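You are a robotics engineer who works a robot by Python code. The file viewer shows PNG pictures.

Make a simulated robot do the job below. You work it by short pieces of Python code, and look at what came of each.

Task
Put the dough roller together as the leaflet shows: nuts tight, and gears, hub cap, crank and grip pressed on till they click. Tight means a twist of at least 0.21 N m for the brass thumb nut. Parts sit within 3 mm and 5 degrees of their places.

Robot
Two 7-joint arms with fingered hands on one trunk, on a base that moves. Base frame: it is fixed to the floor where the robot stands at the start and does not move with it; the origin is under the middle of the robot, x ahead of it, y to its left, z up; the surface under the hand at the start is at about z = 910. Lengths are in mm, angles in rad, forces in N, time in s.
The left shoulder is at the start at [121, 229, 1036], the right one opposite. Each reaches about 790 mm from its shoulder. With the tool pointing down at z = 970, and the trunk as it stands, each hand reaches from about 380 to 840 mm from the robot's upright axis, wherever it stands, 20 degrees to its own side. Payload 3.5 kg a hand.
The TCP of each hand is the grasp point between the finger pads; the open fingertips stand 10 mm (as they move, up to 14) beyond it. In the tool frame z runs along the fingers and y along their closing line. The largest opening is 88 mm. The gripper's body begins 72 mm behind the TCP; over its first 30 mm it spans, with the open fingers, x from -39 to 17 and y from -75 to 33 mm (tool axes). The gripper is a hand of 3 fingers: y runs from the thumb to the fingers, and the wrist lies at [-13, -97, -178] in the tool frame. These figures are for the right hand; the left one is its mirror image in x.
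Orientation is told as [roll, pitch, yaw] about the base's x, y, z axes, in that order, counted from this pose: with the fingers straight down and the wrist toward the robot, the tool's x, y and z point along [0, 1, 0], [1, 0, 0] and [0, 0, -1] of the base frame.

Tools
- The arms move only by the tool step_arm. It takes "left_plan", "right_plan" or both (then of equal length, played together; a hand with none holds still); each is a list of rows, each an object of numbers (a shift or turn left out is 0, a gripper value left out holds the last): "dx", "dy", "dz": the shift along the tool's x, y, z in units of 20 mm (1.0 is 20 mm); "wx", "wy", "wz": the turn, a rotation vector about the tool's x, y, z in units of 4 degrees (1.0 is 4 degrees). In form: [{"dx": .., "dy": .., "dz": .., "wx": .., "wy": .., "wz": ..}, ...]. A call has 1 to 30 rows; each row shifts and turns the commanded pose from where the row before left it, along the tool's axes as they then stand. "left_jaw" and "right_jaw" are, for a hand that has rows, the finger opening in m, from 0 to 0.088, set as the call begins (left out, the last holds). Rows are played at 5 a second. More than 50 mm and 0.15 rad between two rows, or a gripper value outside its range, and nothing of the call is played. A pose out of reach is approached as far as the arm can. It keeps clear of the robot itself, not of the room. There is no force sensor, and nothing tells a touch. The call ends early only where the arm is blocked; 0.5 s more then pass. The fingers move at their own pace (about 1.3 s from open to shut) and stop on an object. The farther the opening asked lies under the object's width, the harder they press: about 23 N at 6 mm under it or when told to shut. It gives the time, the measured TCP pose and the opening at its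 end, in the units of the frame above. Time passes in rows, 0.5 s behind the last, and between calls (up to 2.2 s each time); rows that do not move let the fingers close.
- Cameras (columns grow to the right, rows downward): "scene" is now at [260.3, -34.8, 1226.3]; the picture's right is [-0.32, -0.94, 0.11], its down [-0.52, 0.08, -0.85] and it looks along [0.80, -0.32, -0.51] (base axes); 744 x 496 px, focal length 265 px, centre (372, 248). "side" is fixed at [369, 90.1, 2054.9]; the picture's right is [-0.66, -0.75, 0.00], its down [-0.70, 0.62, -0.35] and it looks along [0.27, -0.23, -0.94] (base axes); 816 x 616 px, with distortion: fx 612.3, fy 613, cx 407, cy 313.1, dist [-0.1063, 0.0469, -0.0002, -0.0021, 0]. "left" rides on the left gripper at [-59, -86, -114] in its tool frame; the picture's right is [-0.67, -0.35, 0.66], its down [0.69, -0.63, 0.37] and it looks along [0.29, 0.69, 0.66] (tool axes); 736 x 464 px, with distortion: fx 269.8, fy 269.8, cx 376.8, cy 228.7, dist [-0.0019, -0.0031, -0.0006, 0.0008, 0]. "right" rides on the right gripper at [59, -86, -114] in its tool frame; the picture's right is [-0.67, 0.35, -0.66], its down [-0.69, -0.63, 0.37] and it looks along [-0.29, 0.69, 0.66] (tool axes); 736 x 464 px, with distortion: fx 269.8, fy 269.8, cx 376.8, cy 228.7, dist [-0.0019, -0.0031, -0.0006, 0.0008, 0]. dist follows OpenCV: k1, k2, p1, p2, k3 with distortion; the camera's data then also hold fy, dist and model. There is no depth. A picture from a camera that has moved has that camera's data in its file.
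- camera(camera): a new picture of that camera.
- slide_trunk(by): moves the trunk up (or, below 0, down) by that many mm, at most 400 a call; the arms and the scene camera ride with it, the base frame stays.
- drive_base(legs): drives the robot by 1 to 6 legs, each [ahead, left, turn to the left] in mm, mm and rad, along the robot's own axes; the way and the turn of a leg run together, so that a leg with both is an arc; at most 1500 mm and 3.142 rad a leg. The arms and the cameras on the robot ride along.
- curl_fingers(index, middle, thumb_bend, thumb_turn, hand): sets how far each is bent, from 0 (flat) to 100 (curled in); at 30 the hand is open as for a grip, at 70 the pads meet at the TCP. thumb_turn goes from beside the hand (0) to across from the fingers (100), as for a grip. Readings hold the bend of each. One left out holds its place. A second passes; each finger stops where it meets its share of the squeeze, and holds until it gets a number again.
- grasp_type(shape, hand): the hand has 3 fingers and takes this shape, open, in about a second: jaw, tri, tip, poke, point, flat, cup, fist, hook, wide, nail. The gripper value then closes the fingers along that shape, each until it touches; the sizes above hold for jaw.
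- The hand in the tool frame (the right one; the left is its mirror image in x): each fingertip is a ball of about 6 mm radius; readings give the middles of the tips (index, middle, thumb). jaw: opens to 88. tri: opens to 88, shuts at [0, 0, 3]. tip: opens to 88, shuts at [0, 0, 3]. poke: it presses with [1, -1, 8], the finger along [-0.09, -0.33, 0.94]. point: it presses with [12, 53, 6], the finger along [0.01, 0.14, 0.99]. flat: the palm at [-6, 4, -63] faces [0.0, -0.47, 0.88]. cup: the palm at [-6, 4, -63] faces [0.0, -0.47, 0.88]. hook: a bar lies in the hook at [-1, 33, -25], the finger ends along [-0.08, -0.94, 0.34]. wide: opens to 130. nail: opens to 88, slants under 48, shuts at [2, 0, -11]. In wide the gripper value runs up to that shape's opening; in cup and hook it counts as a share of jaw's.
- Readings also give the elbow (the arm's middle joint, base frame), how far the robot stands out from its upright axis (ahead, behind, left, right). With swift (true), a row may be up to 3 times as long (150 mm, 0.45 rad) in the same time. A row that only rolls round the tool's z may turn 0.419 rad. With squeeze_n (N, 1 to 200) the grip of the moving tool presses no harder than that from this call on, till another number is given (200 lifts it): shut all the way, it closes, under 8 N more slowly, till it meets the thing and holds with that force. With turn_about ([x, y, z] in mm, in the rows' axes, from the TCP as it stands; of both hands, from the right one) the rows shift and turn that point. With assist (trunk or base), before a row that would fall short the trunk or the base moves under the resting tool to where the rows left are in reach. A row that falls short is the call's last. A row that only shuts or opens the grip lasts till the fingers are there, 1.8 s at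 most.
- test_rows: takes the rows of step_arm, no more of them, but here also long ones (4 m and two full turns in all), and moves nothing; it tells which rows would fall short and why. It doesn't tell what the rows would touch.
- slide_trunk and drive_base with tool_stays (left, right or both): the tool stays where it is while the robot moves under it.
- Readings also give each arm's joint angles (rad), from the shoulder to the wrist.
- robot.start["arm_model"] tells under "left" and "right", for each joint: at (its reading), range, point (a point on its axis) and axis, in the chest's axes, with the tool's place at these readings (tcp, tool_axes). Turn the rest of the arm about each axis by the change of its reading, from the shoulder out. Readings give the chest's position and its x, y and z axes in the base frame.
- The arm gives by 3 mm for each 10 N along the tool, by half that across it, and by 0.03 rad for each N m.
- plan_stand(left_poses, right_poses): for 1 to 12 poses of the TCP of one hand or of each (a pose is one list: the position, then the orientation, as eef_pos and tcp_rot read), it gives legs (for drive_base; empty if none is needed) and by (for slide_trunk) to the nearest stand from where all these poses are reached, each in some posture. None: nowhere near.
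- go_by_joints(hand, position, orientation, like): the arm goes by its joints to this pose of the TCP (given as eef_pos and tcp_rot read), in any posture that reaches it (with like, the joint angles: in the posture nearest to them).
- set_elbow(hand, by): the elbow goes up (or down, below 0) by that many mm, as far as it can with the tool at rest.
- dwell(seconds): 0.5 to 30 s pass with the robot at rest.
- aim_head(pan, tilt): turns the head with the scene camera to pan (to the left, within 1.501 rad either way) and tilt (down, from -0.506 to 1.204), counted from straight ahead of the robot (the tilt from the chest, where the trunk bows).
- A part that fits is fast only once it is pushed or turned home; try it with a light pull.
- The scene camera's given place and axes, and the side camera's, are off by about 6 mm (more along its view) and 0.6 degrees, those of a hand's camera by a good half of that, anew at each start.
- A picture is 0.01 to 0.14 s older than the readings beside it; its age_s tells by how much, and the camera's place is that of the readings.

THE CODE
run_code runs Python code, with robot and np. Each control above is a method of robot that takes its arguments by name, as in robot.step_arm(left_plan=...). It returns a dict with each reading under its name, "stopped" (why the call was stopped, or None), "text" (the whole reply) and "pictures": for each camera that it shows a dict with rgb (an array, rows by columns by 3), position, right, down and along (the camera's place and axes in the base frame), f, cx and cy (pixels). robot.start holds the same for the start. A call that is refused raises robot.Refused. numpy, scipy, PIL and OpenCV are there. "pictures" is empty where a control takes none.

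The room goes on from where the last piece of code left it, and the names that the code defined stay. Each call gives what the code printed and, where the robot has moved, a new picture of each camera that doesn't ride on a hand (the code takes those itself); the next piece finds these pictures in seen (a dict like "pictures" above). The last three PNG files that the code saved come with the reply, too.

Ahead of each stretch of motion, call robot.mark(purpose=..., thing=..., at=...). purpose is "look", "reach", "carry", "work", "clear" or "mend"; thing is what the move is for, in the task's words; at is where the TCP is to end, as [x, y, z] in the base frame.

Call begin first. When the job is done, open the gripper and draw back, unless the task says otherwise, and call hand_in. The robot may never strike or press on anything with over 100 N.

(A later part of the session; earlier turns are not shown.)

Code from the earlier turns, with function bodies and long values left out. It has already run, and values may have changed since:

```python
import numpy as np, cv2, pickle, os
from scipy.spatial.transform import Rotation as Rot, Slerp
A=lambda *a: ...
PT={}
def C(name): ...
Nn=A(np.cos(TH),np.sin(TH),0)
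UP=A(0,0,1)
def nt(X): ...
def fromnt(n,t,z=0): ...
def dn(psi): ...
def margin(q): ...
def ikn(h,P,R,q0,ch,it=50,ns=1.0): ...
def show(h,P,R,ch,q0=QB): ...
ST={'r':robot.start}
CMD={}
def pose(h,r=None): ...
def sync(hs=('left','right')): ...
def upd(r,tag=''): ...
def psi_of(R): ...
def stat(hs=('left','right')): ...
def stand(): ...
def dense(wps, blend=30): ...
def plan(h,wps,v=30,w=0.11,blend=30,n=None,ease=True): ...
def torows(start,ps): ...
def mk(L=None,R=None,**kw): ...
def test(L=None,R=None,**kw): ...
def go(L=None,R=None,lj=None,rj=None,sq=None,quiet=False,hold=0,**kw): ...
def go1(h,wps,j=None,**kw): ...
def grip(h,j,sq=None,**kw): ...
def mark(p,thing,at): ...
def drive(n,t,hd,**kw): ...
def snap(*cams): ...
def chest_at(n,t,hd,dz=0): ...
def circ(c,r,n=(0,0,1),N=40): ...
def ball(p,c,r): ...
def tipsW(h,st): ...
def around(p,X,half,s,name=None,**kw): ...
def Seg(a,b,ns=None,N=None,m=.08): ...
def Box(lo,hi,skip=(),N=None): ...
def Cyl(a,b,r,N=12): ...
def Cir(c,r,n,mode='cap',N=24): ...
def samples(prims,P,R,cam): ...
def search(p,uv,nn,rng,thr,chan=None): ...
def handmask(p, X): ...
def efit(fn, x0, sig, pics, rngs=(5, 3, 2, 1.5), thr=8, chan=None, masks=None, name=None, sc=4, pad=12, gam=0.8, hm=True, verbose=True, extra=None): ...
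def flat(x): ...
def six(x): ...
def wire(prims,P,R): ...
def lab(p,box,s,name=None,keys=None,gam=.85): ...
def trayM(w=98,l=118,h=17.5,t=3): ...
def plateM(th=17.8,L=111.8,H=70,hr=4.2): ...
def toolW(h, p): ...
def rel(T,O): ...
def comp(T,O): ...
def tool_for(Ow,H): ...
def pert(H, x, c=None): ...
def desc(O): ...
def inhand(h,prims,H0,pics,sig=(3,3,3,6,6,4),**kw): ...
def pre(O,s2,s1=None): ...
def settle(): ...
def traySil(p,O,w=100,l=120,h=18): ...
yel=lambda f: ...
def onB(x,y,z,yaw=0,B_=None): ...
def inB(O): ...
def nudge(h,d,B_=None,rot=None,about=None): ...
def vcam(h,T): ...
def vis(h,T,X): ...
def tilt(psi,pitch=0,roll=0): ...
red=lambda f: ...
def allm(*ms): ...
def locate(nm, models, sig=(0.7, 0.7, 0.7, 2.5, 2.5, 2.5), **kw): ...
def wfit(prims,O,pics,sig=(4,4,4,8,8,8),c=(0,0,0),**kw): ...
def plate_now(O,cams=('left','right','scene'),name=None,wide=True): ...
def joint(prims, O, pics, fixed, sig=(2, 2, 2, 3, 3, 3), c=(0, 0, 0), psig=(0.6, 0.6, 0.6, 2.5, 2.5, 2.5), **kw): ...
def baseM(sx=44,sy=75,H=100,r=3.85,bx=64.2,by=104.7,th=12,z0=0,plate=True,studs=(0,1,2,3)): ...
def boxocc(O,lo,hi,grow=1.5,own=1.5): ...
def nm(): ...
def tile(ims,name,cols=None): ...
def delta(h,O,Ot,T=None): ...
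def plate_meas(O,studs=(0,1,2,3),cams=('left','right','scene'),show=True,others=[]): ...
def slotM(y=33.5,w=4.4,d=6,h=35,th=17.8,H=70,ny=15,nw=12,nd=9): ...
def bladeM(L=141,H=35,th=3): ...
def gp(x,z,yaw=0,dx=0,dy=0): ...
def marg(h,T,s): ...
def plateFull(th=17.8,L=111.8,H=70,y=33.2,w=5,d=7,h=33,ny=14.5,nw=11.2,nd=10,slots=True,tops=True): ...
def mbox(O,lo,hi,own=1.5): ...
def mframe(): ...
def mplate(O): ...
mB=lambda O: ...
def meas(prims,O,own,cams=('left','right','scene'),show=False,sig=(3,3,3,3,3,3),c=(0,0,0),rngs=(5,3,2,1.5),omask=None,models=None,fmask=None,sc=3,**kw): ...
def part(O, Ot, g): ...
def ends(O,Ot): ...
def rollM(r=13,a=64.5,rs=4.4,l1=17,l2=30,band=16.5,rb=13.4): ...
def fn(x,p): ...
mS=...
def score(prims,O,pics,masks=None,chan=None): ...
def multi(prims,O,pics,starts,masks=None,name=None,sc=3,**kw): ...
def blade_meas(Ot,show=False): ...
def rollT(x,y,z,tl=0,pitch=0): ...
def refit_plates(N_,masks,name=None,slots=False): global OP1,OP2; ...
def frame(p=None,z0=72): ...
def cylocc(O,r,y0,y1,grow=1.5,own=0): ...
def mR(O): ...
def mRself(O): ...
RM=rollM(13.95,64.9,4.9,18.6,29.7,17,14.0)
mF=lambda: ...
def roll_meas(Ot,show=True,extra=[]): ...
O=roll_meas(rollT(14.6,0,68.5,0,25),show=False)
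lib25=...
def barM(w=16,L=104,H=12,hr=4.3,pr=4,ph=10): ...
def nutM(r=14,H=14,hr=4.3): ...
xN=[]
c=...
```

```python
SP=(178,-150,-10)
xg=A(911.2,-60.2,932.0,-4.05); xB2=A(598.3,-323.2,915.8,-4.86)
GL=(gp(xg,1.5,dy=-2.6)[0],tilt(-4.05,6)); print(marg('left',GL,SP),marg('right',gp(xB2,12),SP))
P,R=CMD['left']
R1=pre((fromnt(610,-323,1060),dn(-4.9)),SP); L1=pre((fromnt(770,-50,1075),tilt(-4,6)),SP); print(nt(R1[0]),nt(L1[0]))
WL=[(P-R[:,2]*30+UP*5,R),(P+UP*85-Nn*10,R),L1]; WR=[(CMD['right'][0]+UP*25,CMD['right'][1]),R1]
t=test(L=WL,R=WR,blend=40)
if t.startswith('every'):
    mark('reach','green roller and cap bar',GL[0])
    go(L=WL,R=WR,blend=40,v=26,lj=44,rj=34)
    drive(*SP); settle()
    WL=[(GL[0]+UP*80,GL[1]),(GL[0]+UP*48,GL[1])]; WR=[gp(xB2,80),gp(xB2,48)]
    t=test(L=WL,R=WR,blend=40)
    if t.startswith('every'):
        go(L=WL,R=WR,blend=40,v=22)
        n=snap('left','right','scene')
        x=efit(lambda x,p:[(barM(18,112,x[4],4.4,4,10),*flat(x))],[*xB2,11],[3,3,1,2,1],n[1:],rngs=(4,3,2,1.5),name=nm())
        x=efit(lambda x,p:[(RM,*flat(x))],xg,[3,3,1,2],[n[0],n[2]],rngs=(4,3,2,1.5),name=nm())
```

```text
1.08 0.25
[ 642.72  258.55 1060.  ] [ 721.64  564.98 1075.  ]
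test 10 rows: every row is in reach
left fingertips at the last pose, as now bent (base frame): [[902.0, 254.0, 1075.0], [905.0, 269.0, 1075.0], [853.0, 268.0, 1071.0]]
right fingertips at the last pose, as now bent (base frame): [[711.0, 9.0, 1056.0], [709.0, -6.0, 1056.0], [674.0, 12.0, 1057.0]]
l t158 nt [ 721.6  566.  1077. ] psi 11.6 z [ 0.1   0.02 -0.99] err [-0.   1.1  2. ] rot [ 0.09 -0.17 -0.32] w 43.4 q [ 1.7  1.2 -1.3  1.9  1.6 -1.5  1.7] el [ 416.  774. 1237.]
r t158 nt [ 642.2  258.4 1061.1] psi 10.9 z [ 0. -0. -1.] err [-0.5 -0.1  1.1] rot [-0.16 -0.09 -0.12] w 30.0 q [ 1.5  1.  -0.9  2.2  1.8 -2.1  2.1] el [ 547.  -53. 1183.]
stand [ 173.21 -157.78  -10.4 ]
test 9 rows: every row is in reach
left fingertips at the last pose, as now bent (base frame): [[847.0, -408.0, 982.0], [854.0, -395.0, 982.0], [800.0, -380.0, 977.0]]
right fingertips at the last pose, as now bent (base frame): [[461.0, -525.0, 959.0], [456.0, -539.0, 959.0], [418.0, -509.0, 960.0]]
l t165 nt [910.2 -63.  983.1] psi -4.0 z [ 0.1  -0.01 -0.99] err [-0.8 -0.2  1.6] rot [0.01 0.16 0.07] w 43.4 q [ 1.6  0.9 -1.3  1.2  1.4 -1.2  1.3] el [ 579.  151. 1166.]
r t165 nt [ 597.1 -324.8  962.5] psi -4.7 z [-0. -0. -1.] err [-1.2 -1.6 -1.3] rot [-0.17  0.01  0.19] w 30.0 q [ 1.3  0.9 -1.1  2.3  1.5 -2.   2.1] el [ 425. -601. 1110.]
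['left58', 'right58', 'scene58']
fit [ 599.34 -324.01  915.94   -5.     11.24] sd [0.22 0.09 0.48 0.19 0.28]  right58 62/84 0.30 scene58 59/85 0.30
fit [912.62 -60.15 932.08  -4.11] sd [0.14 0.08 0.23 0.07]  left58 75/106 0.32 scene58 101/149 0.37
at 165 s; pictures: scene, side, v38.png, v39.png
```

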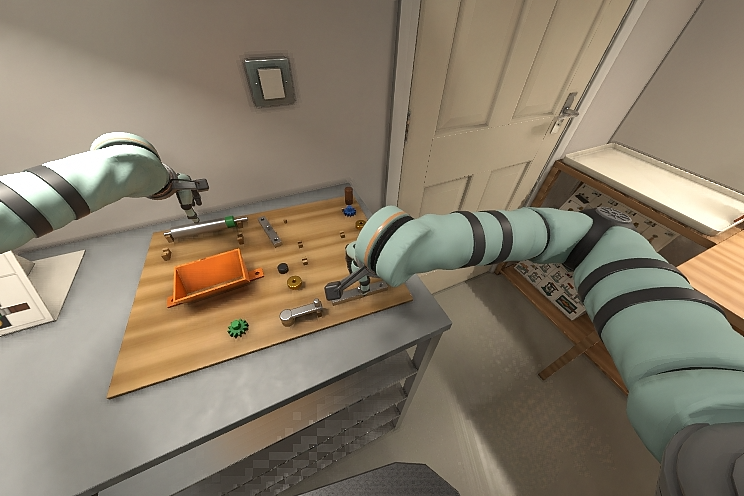

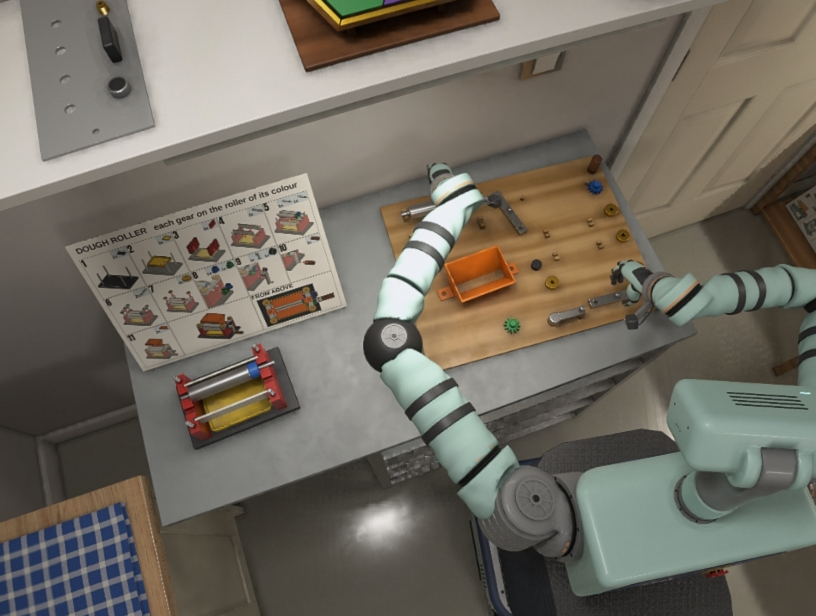

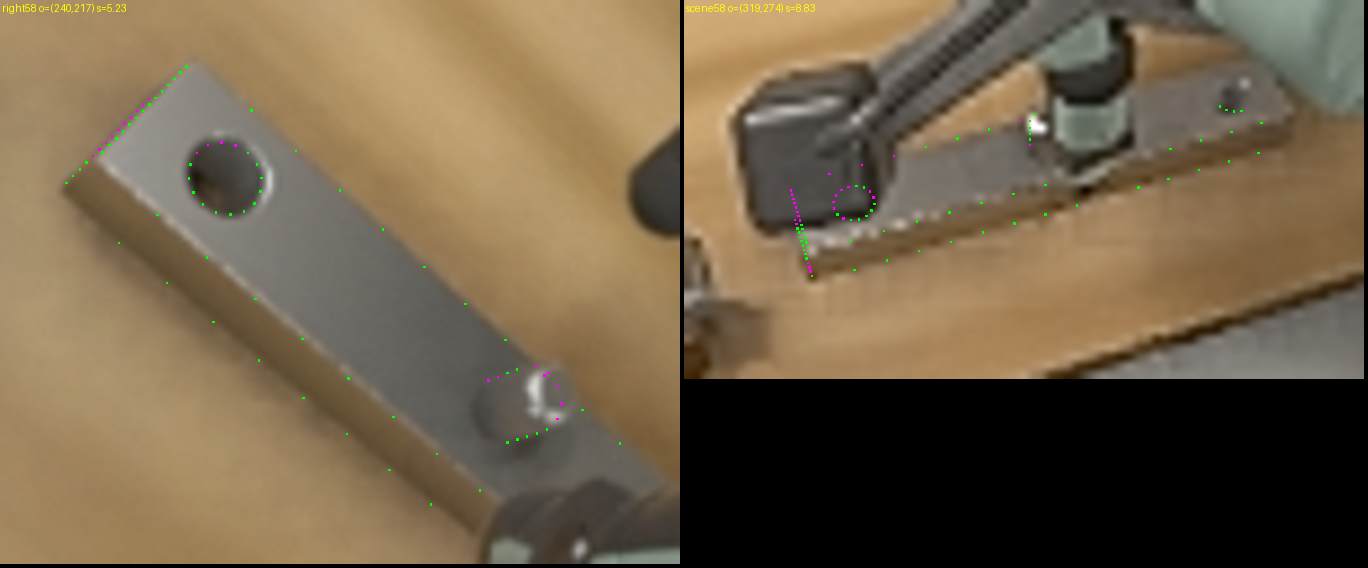

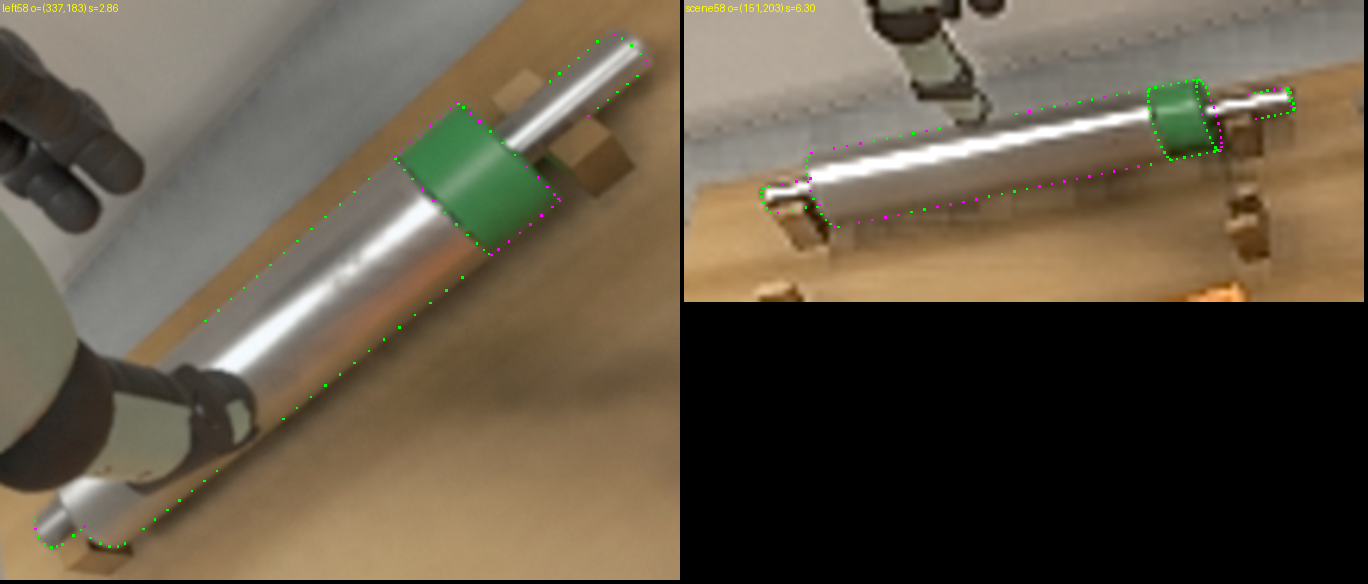

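```python
xg=A(912.0,-60.2,932.0,-4.08); xB2=A(598.9,-323.6,915.8,-4.95)
GL=(gp(xg,1.5,dy=-2.6)[0],tilt(-4.08,6)); GR=gp(xB2,10.3,dy=1.0)
eL=pose('left')[0]-CMD['left'][0]; eR=pose('right')[0]-CMD['right'][0]
go(L=[(GL[0]-eL*.5,GL[1])],R=[(GR[0]-eR*A(.5,.5,0),GR[1])],v=11)
go(L=[CMD['left']],lj=12,sq=10,hold=1); go(R=[CMD['right']],rj=4,sq=8,hold=1)
HR0=rel(pose('left'),flat(xg)); HB0=rel(pose('right'),flat(xB2))
mark('carry','green roller and cap bar',CMD['left'][0]+UP*80)
go(L=[(CMD['left'][0]+UP*25,CMD['left'][1])],R=[(CMD['right'][0]+UP*25,CMD['right'][1])],v=8)
print(ST['r']['left_fingertips'],ST['r']['right_fingertips'])
n=snap('left','right','scene')
BM=barM(18,112,10.5,4.4,4,10)
HR=inhand('left',RM,HR0,[n[0],n[2]],sig=(2,2,2,0,4,4),rngs=(8,5,3,1.5),name=nm(),sc=3,thr=5); print(HR[0],desc(comp(pose('left'),HR)))
HA=inhand('right',BM,HB0,n[1:],rngs=(8,5,3,2,1.5),name=nm(),sc=3); print(HA[0],desc(comp(pose('right'),HA)))
```

```text
l t167 nt [912.1 -62.4 934.3] psi -4.0 z [ 0.1  -0.01 -0.99] err [-0.1  0.3  1.6] rot [-0.1   0.16  0.09] w 43.4 q [ 1.5  0.9 -1.3  1.2  1.3 -1.1  1.3] el [ 580.  146. 1146.]
r t167 nt [ 599. -321.  929.] psi -4.7 z [ 0. -0. -1.] err [-0.6  0.8  2.9] rot [-0.18 -0.1   0.28] w 32.3 q [ 1.2  0.9 -1.1  2.2  1.4 -2.   2.1] el [ 424. -600. 1082.]
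l t169 nt [912.9 -64.3 935.1] psi -4.0 z [ 0.1  -0.01 -0.99] err [ 0.7 -1.7  2.4] rot [-0.1   0.16  0.09] w 23.5 q [ 1.5  0.9 -1.3  1.2  1.3 -1.1  1.3] el [ 580.  146. 1146.]
r t170 nt [ 598.7 -321.1  927.5] psi -4.6 z [-0. -0. -1.] err [-0.9  0.7  1.4] rot [-0.21  0.25  0.4 ] w 18.2 q [ 1.2  0.9 -1.1  2.2  1.4 -2.   2.1] el [ 421. -599. 1084.]
l t172 nt [912.5 -62.9 958.3] psi -4.0 z [ 0.1  -0.01 -0.99] err [ 0.3 -0.2  0.6] rot [-0.1   0.16  0.09] w 23.1 q [ 1.5  0.9 -1.3  1.2  1.3 -1.1  1.3] el [ 579.  146. 1154.]
r t172 nt [ 600.5 -321.5  950.3] psi -4.7 z [-0. -0. -1.] err [ 0.9  0.3 -0.8] rot [-0.17  0.07  0.28] w 12.2 q [ 1.3  0.9 -1.1  2.2  1.4 -2.   2.1] el [ 427. -603. 1099.]
[[-5.3, 16.5, 2.8], [9.1, 18.1, 3.0], [0.6, -17.5, 2.3]] [[5.9, 9.5, 2.5], [-8.8, 9.1, 3.2], [0.2, -16.8, 2.4]]
['left59', 'right59', 'scene59']
fit [-2.49 -0.64 -2.32  0.   -0.48  0.97] sd [0.05 0.11 0.17 0.   0.13 0.09]  left59 71/98 0.31 scene59 103/140 0.33
[ 1.69 -1.59  0.82] nt [911.08 -61.11 957.32]  rx,ry,yaw [-0.38 -0.01 -5.09]
fit [-1.87 -4.37 -3.3   4.64  1.34 -1.28] sd [0.07 0.31 0.41 0.8  0.32 0.3 ]  right59 52/67 0.24 scene59 26/60 0.34
[-4.05 -4.85  8.46] nt [ 595.31 -325.12  941.86]  rx,ry,yaw [ 1.43  4.47 -3.74]
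at 172 s; pictures: scene, side, v40.png, v41.png
```

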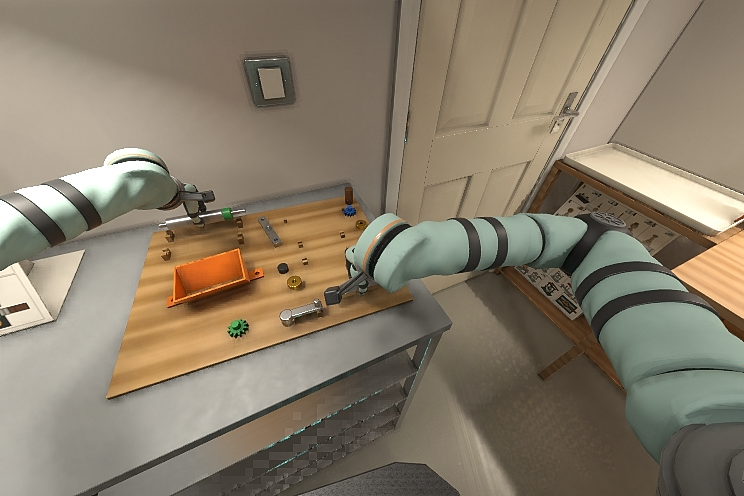

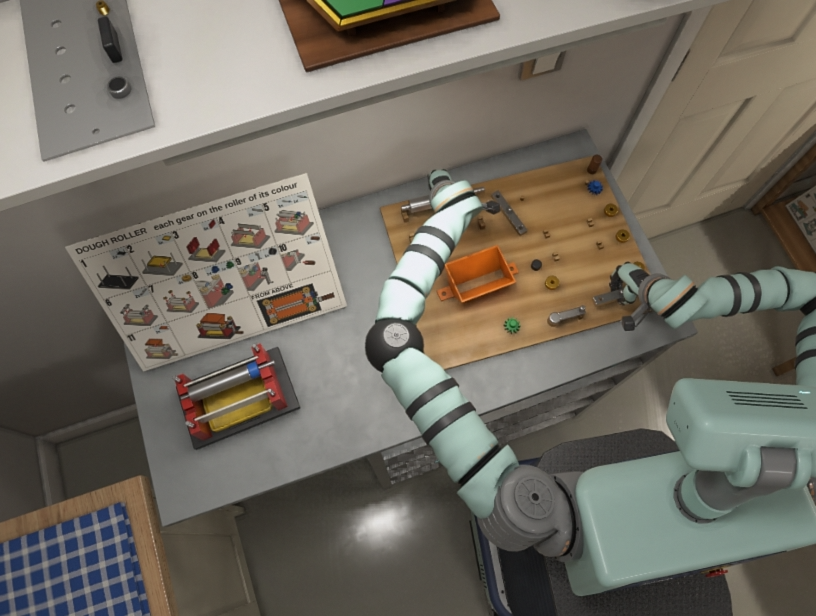

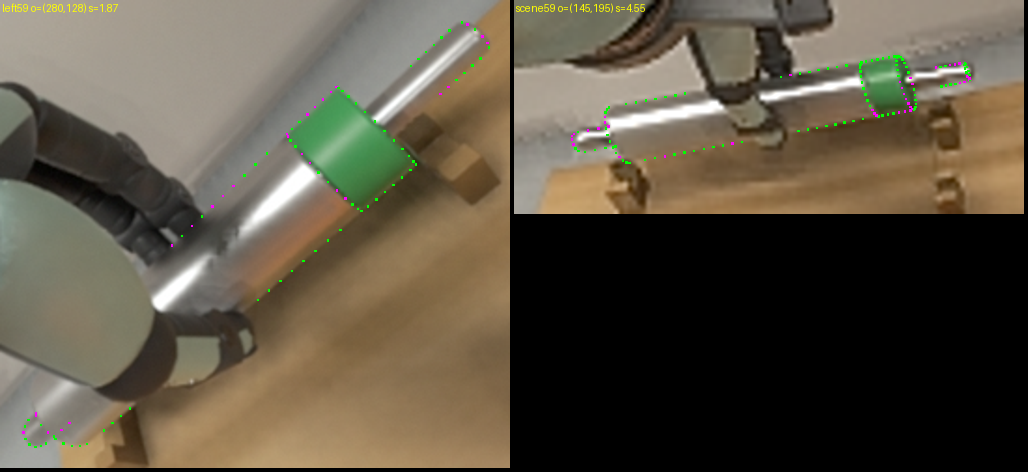

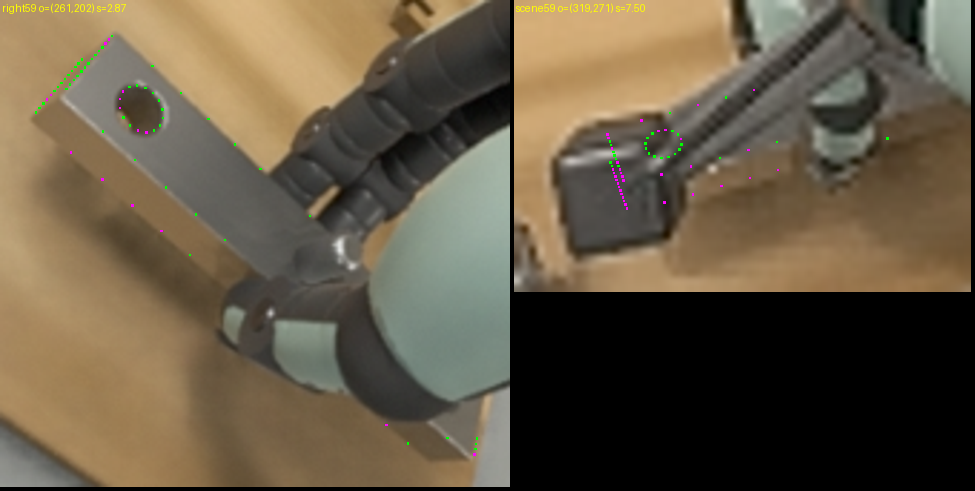

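```python
SA=(178,310,8)
VR=(fromnt(685,225,1045),tilt(45,8))
def rollH(H,x,y,z,tl=0,pitch=0):
    # roller's own spin is free: choose it so that the hand has the given pitch
    P,R=rollT(x,y,z,tl); T=tool_for((P,R),H); zz=R.T@T[1][:,2]; a=np.degrees(np.arctan2(zz[0],-zz[2])); return rollT(x,y,z,tl,pitch-a)
Ot=rollH(HR,-14.5,-1,94,1.5,3); T2=tool_for(Ot,HR)
L1=pre((T2[0]+UP*45,T2[1]),SA); R1=pre(VR,SA); print(nt(L1[0]),nt(R1[0]))
WL=[(CMD['left'][0]+UP*65,CMD['left'][1]),L1]; WR=[(CMD['right'][0]+UP*60,CMD['right'][1]),R1]
t=test(L=WL,R=WR,blend=70)
if t.startswith('every'):
    mark('carry','green roller',onB(-14.5,0,65)[0]); go(L=WL,R=WR,blend=70,v=24)
    drive(*SA); sync()
    go(L=[T2],v=12)
    ORB=rollT(14.4,0,64.4)
    def roll_meas(Ot,show=True,starts=None):
        n=snap('left','right','scene'); ex=[boxocc(comp(pose('right'),HA),(-9,-56,0),(9,56,11),own=0)]
        for k in n: locate(k,frame,masks=allm(mF(),mR(Ot),mR(ORB),*ex),rngs=(4,2.5,1.5),verbose=False)
        O=multi(RM,Ot,n,starts or [(0,0,dz,rx,0,0) for dz in(0,-2,2) for rx in(0,2.5,-2.5)],sig=(3,3,3,4,0,3),rngs=(4,2.5,1.5),masks=allm(mRself(Ot),mS,*ex),name=nm() if show else None,sc=3.1,thr=5)
        print('  ',inB(O),'in hand',rel(pose('left'),O)[0].round(1)); return O
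    O=roll_meas(comp(pose('left'),HR),starts=[(0,0,dz,rx,0,0) for dz in(0,-3) for rx in(0,2.5,-2.5,5,-5)])
```

```text
[ 660.83 -180.8  1063.54] [ 627.43 -398.37 1045.  ]
test 14 rows: every row is in reach
left fingertips at the last pose, as now bent (base frame): [[560.0, -425.0, 1062.0], [569.0, -414.0, 1062.0], [534.0, -400.0, 1061.0]]
right fingertips at the last pose, as now bent (base frame): [[448.0, -593.0, 1044.0], [449.0, -608.0, 1044.0], [423.0, -601.0, 1041.0]]
l t175 nt [ 659.2 -184.5 1064.3] psi -14.6 z [ 0.07  0.02 -1.  ] err [-1.7 -3.7  0.8] rot [ 0.23 -0.54 -0.01] w 24.4 q [ 1.9  1.  -1.4  2.1  1.7 -1.7  2.1] el [ 564.  137. 1260.]
r t175 nt [ 627.2 -399.5 1045.2] psi 26.7 z [ 0.13  0.06 -0.99] err [-0.2 -1.1  0.2] rot [-0.17 -0.17  0.04] w 12.1 q [ 1.   1.1 -0.5  2.1  1.6 -1.5  0.9] el [ 346. -665. 1108.]
stand [179.93 311.53   7.94]
l t181 nt [ 648.5  442.4 1017.1] psi 3.7 z [ 0.05  0.03 -1.  ] err [ 0.5  0.4 -1.4] rot [-0.04 -0.06 -0.16] w 23.1 q [ 1.8  0.9 -1.4  2.1  1.6 -1.7  2.1] el [ 464.  718. 1232.]
['left60', 'right60', 'scene60']
  scores [165, 165, 163, 163, 152, 151, 75, 70, 62, 59]
fit [0.01 0.02 0.01 0.08 0.   0.02] sd [0.08 0.06 0.09 0.08 0.   0.06]  left60 66/93 0.27 right60 73/104 0.32 scene60 59/99 0.33
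   inB [-13.39  -0.52  92.53] rx,ry,yaw [1.98 2.78 0.39] in hand [ 1.8 -1.   0.9]
at 181 s; pictures: scene, side, v42.png
```

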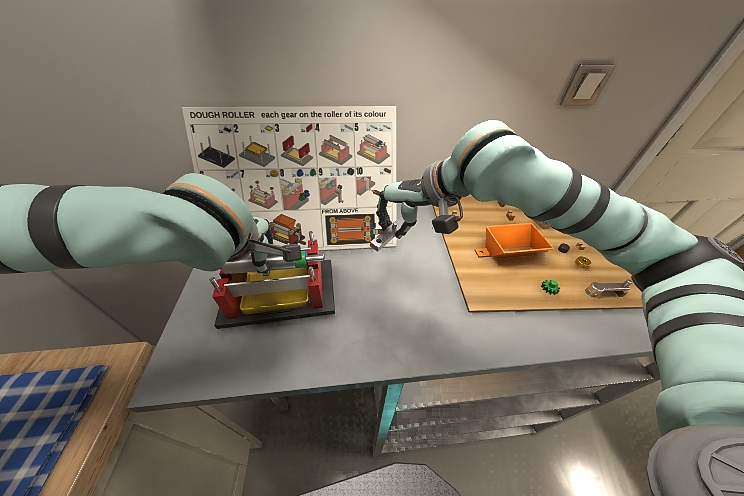

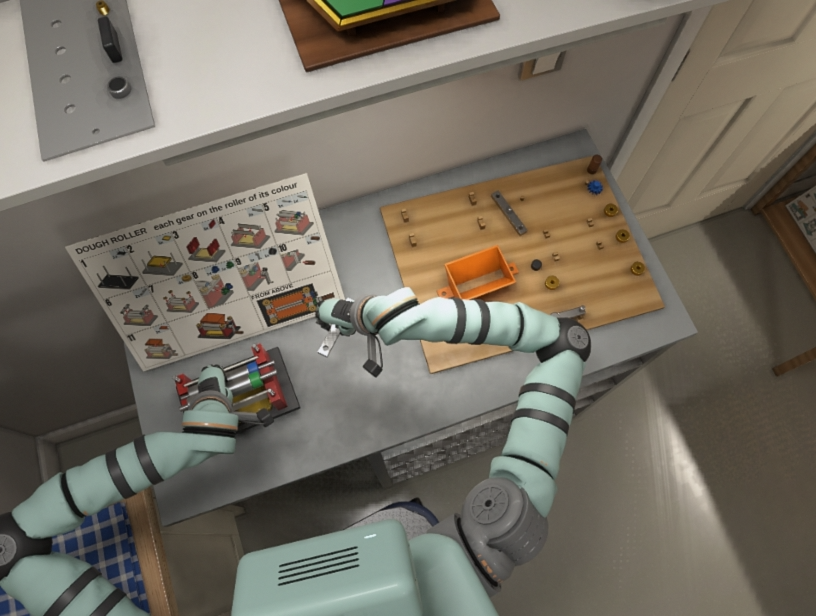

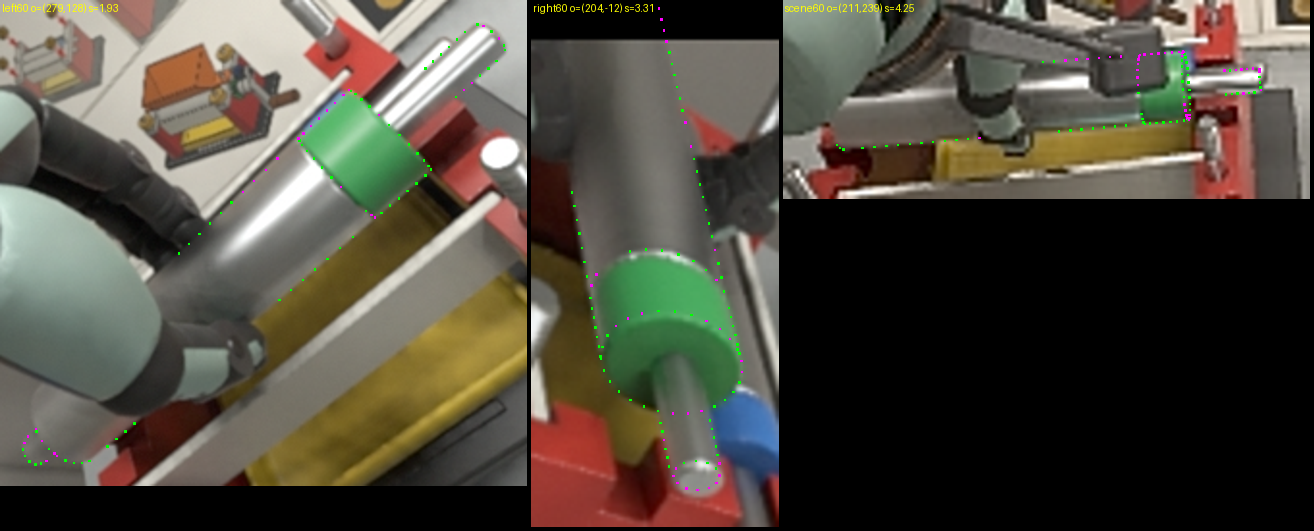

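```python
Ry=O[1]; sp=-2.78
Ot=rollT(-14.6,-.15,81.5,.3,sp)
go(L=[delta('left',O,rollT(-14.5,-.3,86,1.2,sp)),delta('left',O,Ot)],v=3,w=.02,blend=4)
O=roll_meas(Ot)
```

```text
l t183 nt [ 646.1  442.2 1006.8] psi 3.6 z [ 0.05  0.01 -1.  ] err [-0.7 -0.1 -0.8] rot [ 0.32 -0.06  0.01] w 23.2 q [ 1.8  0.9 -1.4  2.1  1.5 -1.7  2.1] el [ 465.  723. 1222.]
['left61', 'right61', 'scene61']
  scores [166, 165, 159, 157, 156, 156, 154, 96, 69]
fit [-0.03 -0.03  0.03  0.01  0.    0.02] sd [0.08 0.07 0.1  0.08 0.   0.07]  left61 71/95 0.31 right61 74/101 0.31 scene61 64/93 0.36
   inB [-15.56  -0.82  81.89] rx,ry,yaw [1.86 2.74 0.89] in hand [ 1.5 -0.8  1.2]
at 183 s; pictures: scene, side, v43.png
```

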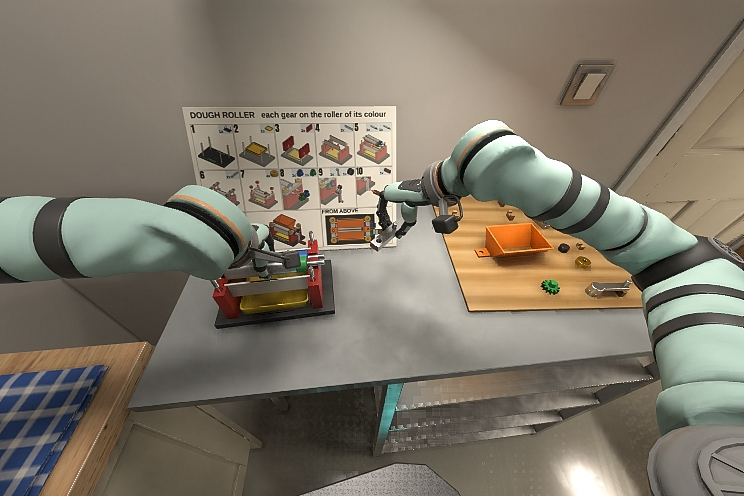

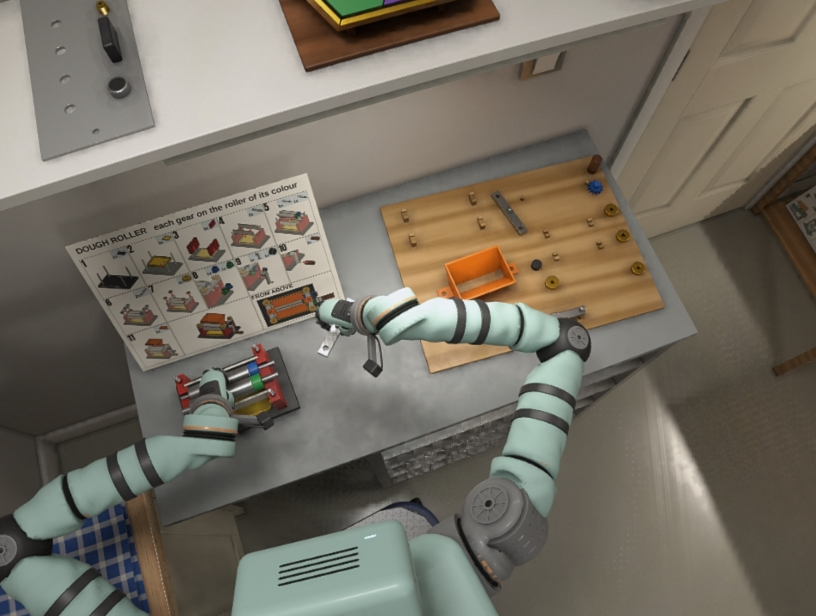

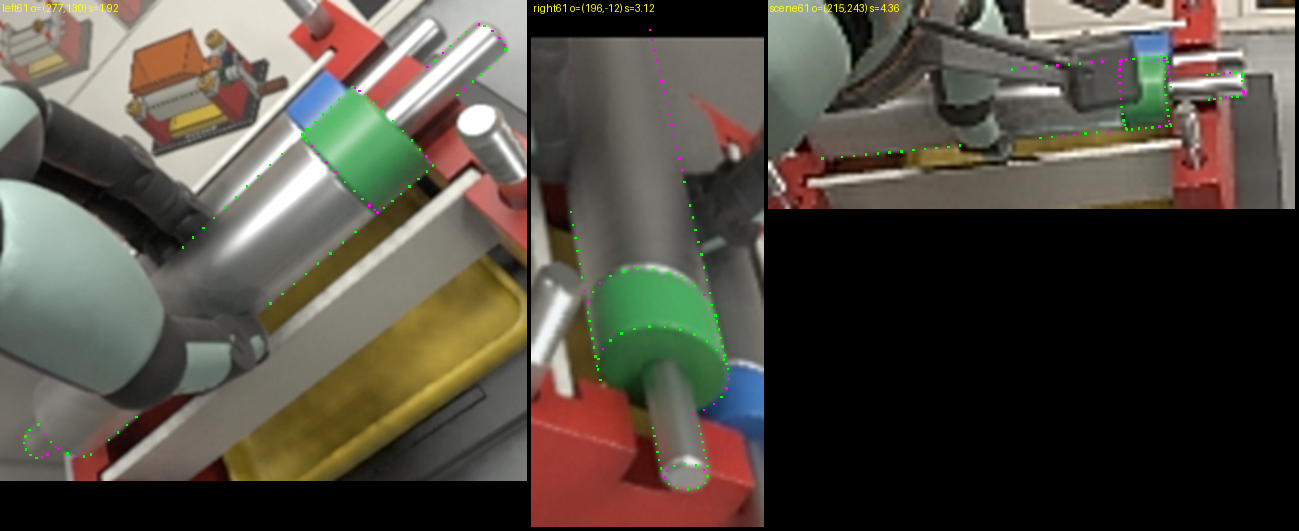

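```python
import glob,os
print(os.getcwd())
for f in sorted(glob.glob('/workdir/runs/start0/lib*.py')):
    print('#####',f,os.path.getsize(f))
stat()
```

```text
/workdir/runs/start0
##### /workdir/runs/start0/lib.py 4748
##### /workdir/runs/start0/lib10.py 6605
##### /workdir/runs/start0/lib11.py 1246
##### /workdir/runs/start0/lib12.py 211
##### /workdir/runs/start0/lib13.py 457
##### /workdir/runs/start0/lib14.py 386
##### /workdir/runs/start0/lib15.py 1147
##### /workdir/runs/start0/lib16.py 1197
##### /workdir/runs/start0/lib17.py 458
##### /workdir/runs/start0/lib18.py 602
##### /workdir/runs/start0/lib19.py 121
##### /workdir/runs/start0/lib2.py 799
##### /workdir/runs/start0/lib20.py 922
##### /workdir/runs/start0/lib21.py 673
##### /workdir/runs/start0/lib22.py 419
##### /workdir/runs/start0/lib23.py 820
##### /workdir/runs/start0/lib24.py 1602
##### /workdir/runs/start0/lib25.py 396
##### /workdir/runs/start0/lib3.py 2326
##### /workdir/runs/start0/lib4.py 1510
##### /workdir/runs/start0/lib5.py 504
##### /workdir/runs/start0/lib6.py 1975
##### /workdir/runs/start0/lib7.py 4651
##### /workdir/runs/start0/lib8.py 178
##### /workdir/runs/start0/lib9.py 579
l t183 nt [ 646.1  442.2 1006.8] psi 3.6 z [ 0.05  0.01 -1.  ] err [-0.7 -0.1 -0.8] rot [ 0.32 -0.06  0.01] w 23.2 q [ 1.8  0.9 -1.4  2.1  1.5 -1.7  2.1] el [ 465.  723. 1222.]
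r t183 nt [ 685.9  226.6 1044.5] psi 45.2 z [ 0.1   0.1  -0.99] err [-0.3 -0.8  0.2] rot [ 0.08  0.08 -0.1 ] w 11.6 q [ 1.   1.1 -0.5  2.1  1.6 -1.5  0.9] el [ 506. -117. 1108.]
at 183 s; pictures: none, as the robot has not moved
```

```python
print(inB(O)); print(inB(Ot))
n=snap('left','right','scene')
tile([around(C(k),O[0],(130,100),3,grid=0) for k in n],nm(),2)
print(open('/dev/null').read())
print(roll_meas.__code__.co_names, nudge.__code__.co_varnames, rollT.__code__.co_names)
```

```text
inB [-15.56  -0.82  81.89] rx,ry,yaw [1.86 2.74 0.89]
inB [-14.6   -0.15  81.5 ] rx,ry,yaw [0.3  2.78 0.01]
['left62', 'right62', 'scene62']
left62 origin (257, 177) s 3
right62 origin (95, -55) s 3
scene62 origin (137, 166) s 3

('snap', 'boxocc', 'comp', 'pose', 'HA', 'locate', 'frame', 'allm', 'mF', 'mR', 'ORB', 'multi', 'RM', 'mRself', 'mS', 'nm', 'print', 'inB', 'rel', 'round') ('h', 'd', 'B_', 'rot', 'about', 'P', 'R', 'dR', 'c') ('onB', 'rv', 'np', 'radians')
at 183 s; pictures: v44.png
```

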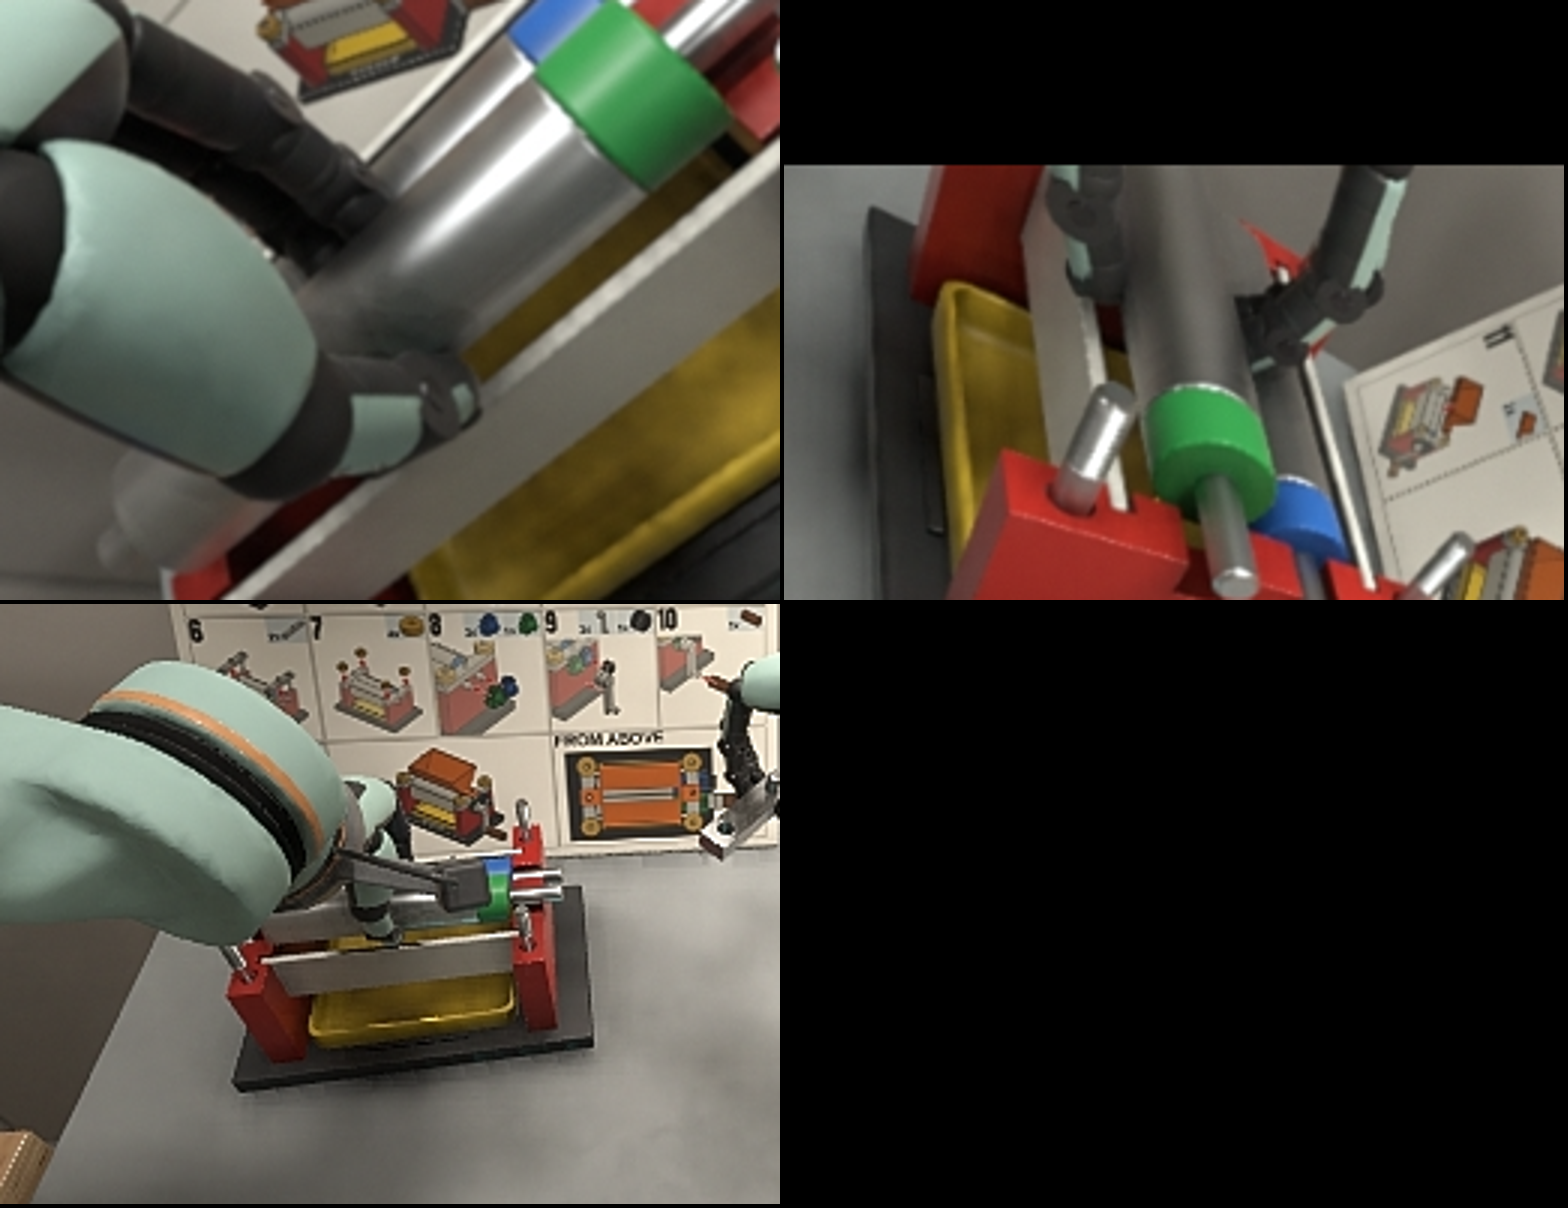

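```python
Ot=rollT(-14.7,-.5,80.8,.2,sp)
T=delta('left',O,Ot)
print(nt(T[0]-CMD['left'][0]))
mark('carry','green roller',T[0])
go(L=[T],v=2,w=.015,hold=1)
O=roll_meas(Ot)
if isinstance(O[0],tuple): O=O[0]
print(type(O),len(O))
```

```text
[ 0.82  0.39 -1.04]
l t184 nt [ 647.3  442.7 1006.2] psi 3.1 z [ 0.06 -0.02 -1.  ] err [-0.3 -0.  -0.3] rot [ 0.17 -0.39  0.2 ] w 22.3 q [ 1.7  1.  -1.4  2.1  1.5 -1.6  2.1] el [ 461.  725. 1218.]
['left63', 'right63', 'scene63']
  scores [172, 172, 171, 171, 168, 162, 161, 71, 65]
fit [ 0.02  0.01 -0.01  0.01  0.    0.01] sd [0.07 0.06 0.09 0.07 0.   0.06]  left63 74/94 0.31 right63 72/101 0.31 scene63 71/95 0.36
   inB [-14.2   -0.37  81.43] rx,ry,yaw [1.05 2.77 0.52] in hand [ 1.6 -0.6  1. ]
<class 'tuple'> 2
at 184 s; pictures: scene, side, v45.png
```

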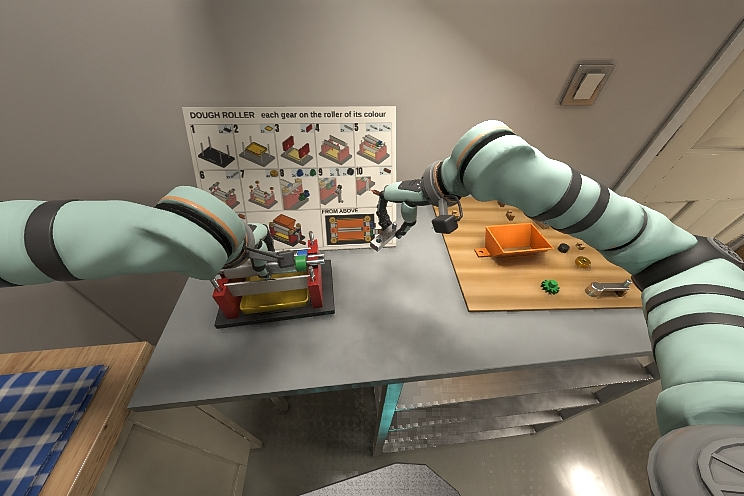

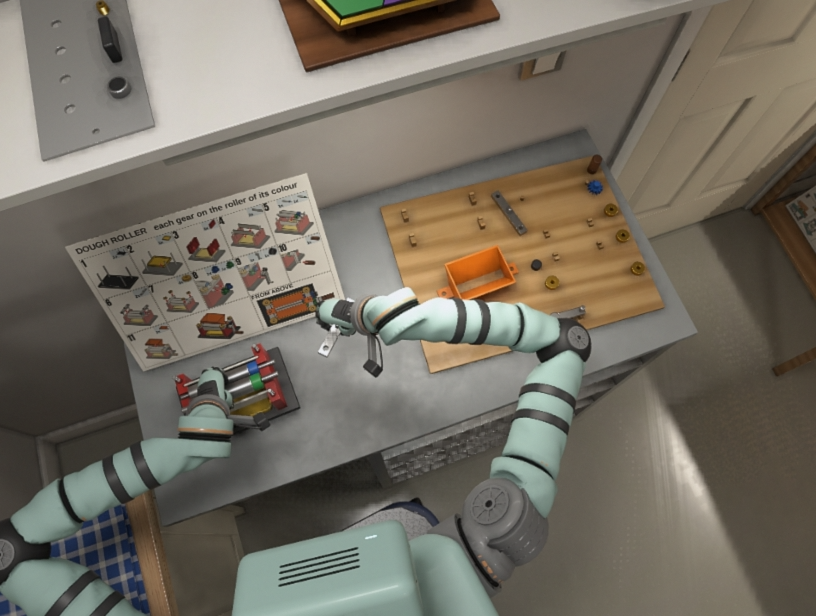

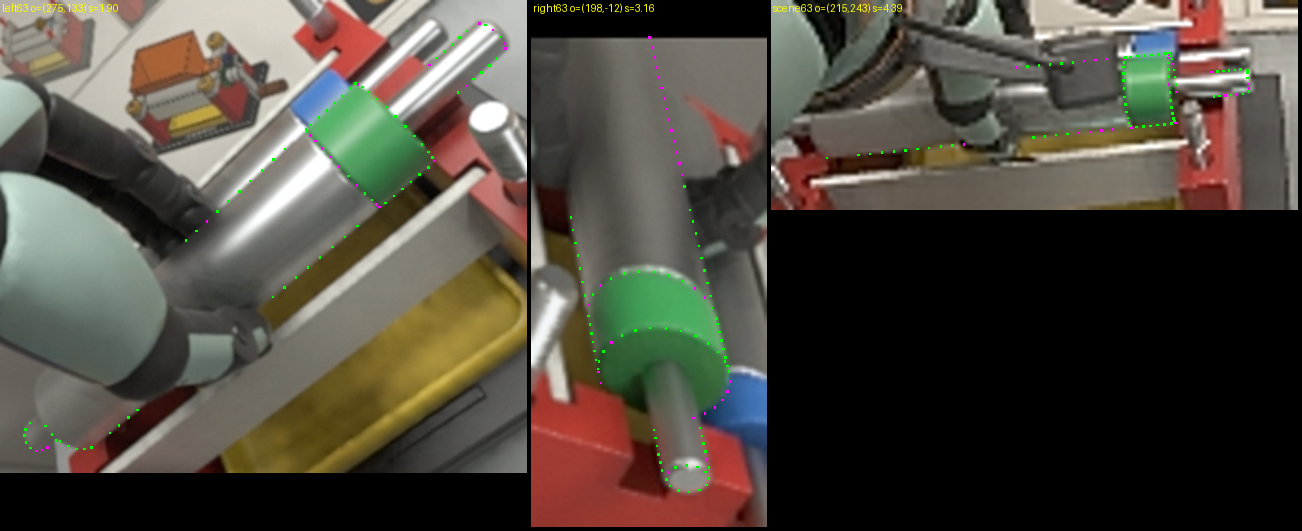

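```python
P,R=CMD['left']
mark('clear','green roller',P+UP*4)
rows=torows(CMD['left'],[(P,R),(P,R),(P+UP*2,R),(P+UP*4,R)])
upd(robot.step_arm(left_plan=rows,left_jaw=0.034),'open'); CMD['left']=(P+UP*4,R); stat('left')
Ot=rollT(-14.5,0,64.4,0,sp)
O=roll_meas(Ot)
if isinstance(O[0],tuple): O=O[0]
```

```text
l t186 nt [ 646.2  442.3 1011.3] psi 3.1 z [ 0.06 -0.02 -1.  ] err [-1.4 -0.4  0.8] rot [ 0.05 -0.34  0.14] w 34.6 q [ 1.7  1.  -1.4  2.1  1.5 -1.6  2.1] el [ 461.  729. 1222.]
['left64', 'right64', 'scene64']
  scores [140, 138, 138, 138, 138, 133, 90, 87, 78]
fit [-0.07 -0.09  0.1   0.01  0.    0.02] sd [0.1  0.07 0.14 0.11 0.   0.09]  left64 45/81 0.33 right64 65/92 0.27 scene64 57/88 0.39
   inB [-14.76  -0.33  64.41] rx,ry,yaw [0.78 2.76 0.72] in hand [ 2.6 -1.3 23.1]
at 186 s; pictures: scene, side, v46.png
```

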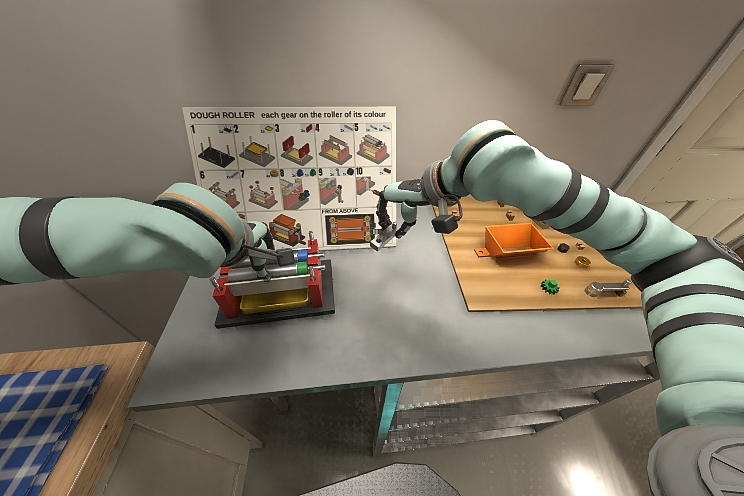

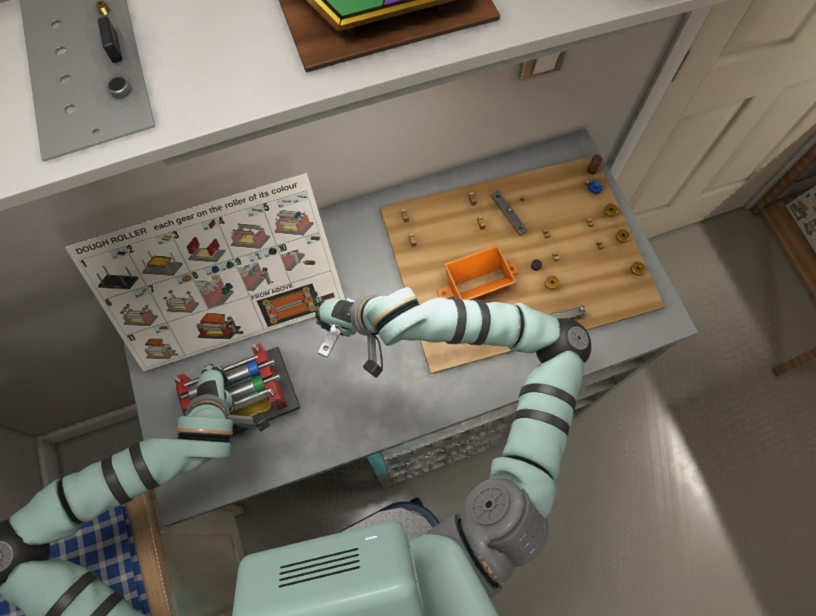

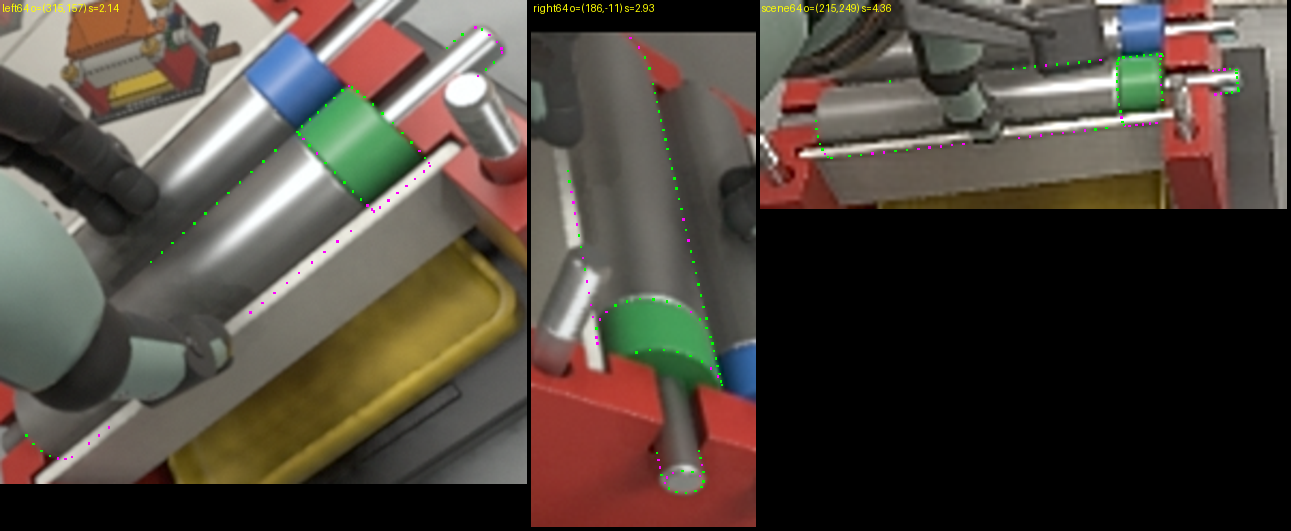

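```python
ORG=O
print(desc(comp(pose('right'),HA)), HA[0], Rot.from_matrix(HA[1]).as_euler('xyz',degrees=True))
n=snap('right','scene','side')
HA2=inhand('right',BM,HA,n,sig=(3,3,3,6,6,4),name=nm(),sc=4)
print(desc(comp(pose('right'),HA2)), HA2[0], Rot.from_matrix(HA2[1]).as_euler('xyz',degrees=True))
tile([around(C(k),comp(pose('right'),HA)[0],h,s,grid=0,gam=.8) for k,h,s in zip(n,((200,150),(40,40),(35,35)),(2.5,8,8))],nm(),3)
```

```text
nt [ 687.14  221.39 1036.46]  rx,ry,yaw [ 1.24 -3.72 46.1 ] [-4.05 -4.85  8.46] [-178.4    -4.41   89.06]
['right65', 'scene65', 'side65']
fit [-0.13 -0.24  3.77 -1.24 -3.5   2.7 ] sd [0.08 0.31 0.5  0.98 0.67 0.4 ]  right65 29/56 0.30 scene65 67/71 0.22 side65 29/59 0.33
nt [ 687.62  221.27 1032.84]  rx,ry,yaw [-1.84 -5.   43.17] [-4.46 -5.11 12.07] [178.1   -3.14  91.99]
right65 origin (160, 146) s 2.5
scene65 origin (353, 189) s 8
side65 origin (302, 291) s 8
at 186 s; pictures: v47.png, v48.png
```

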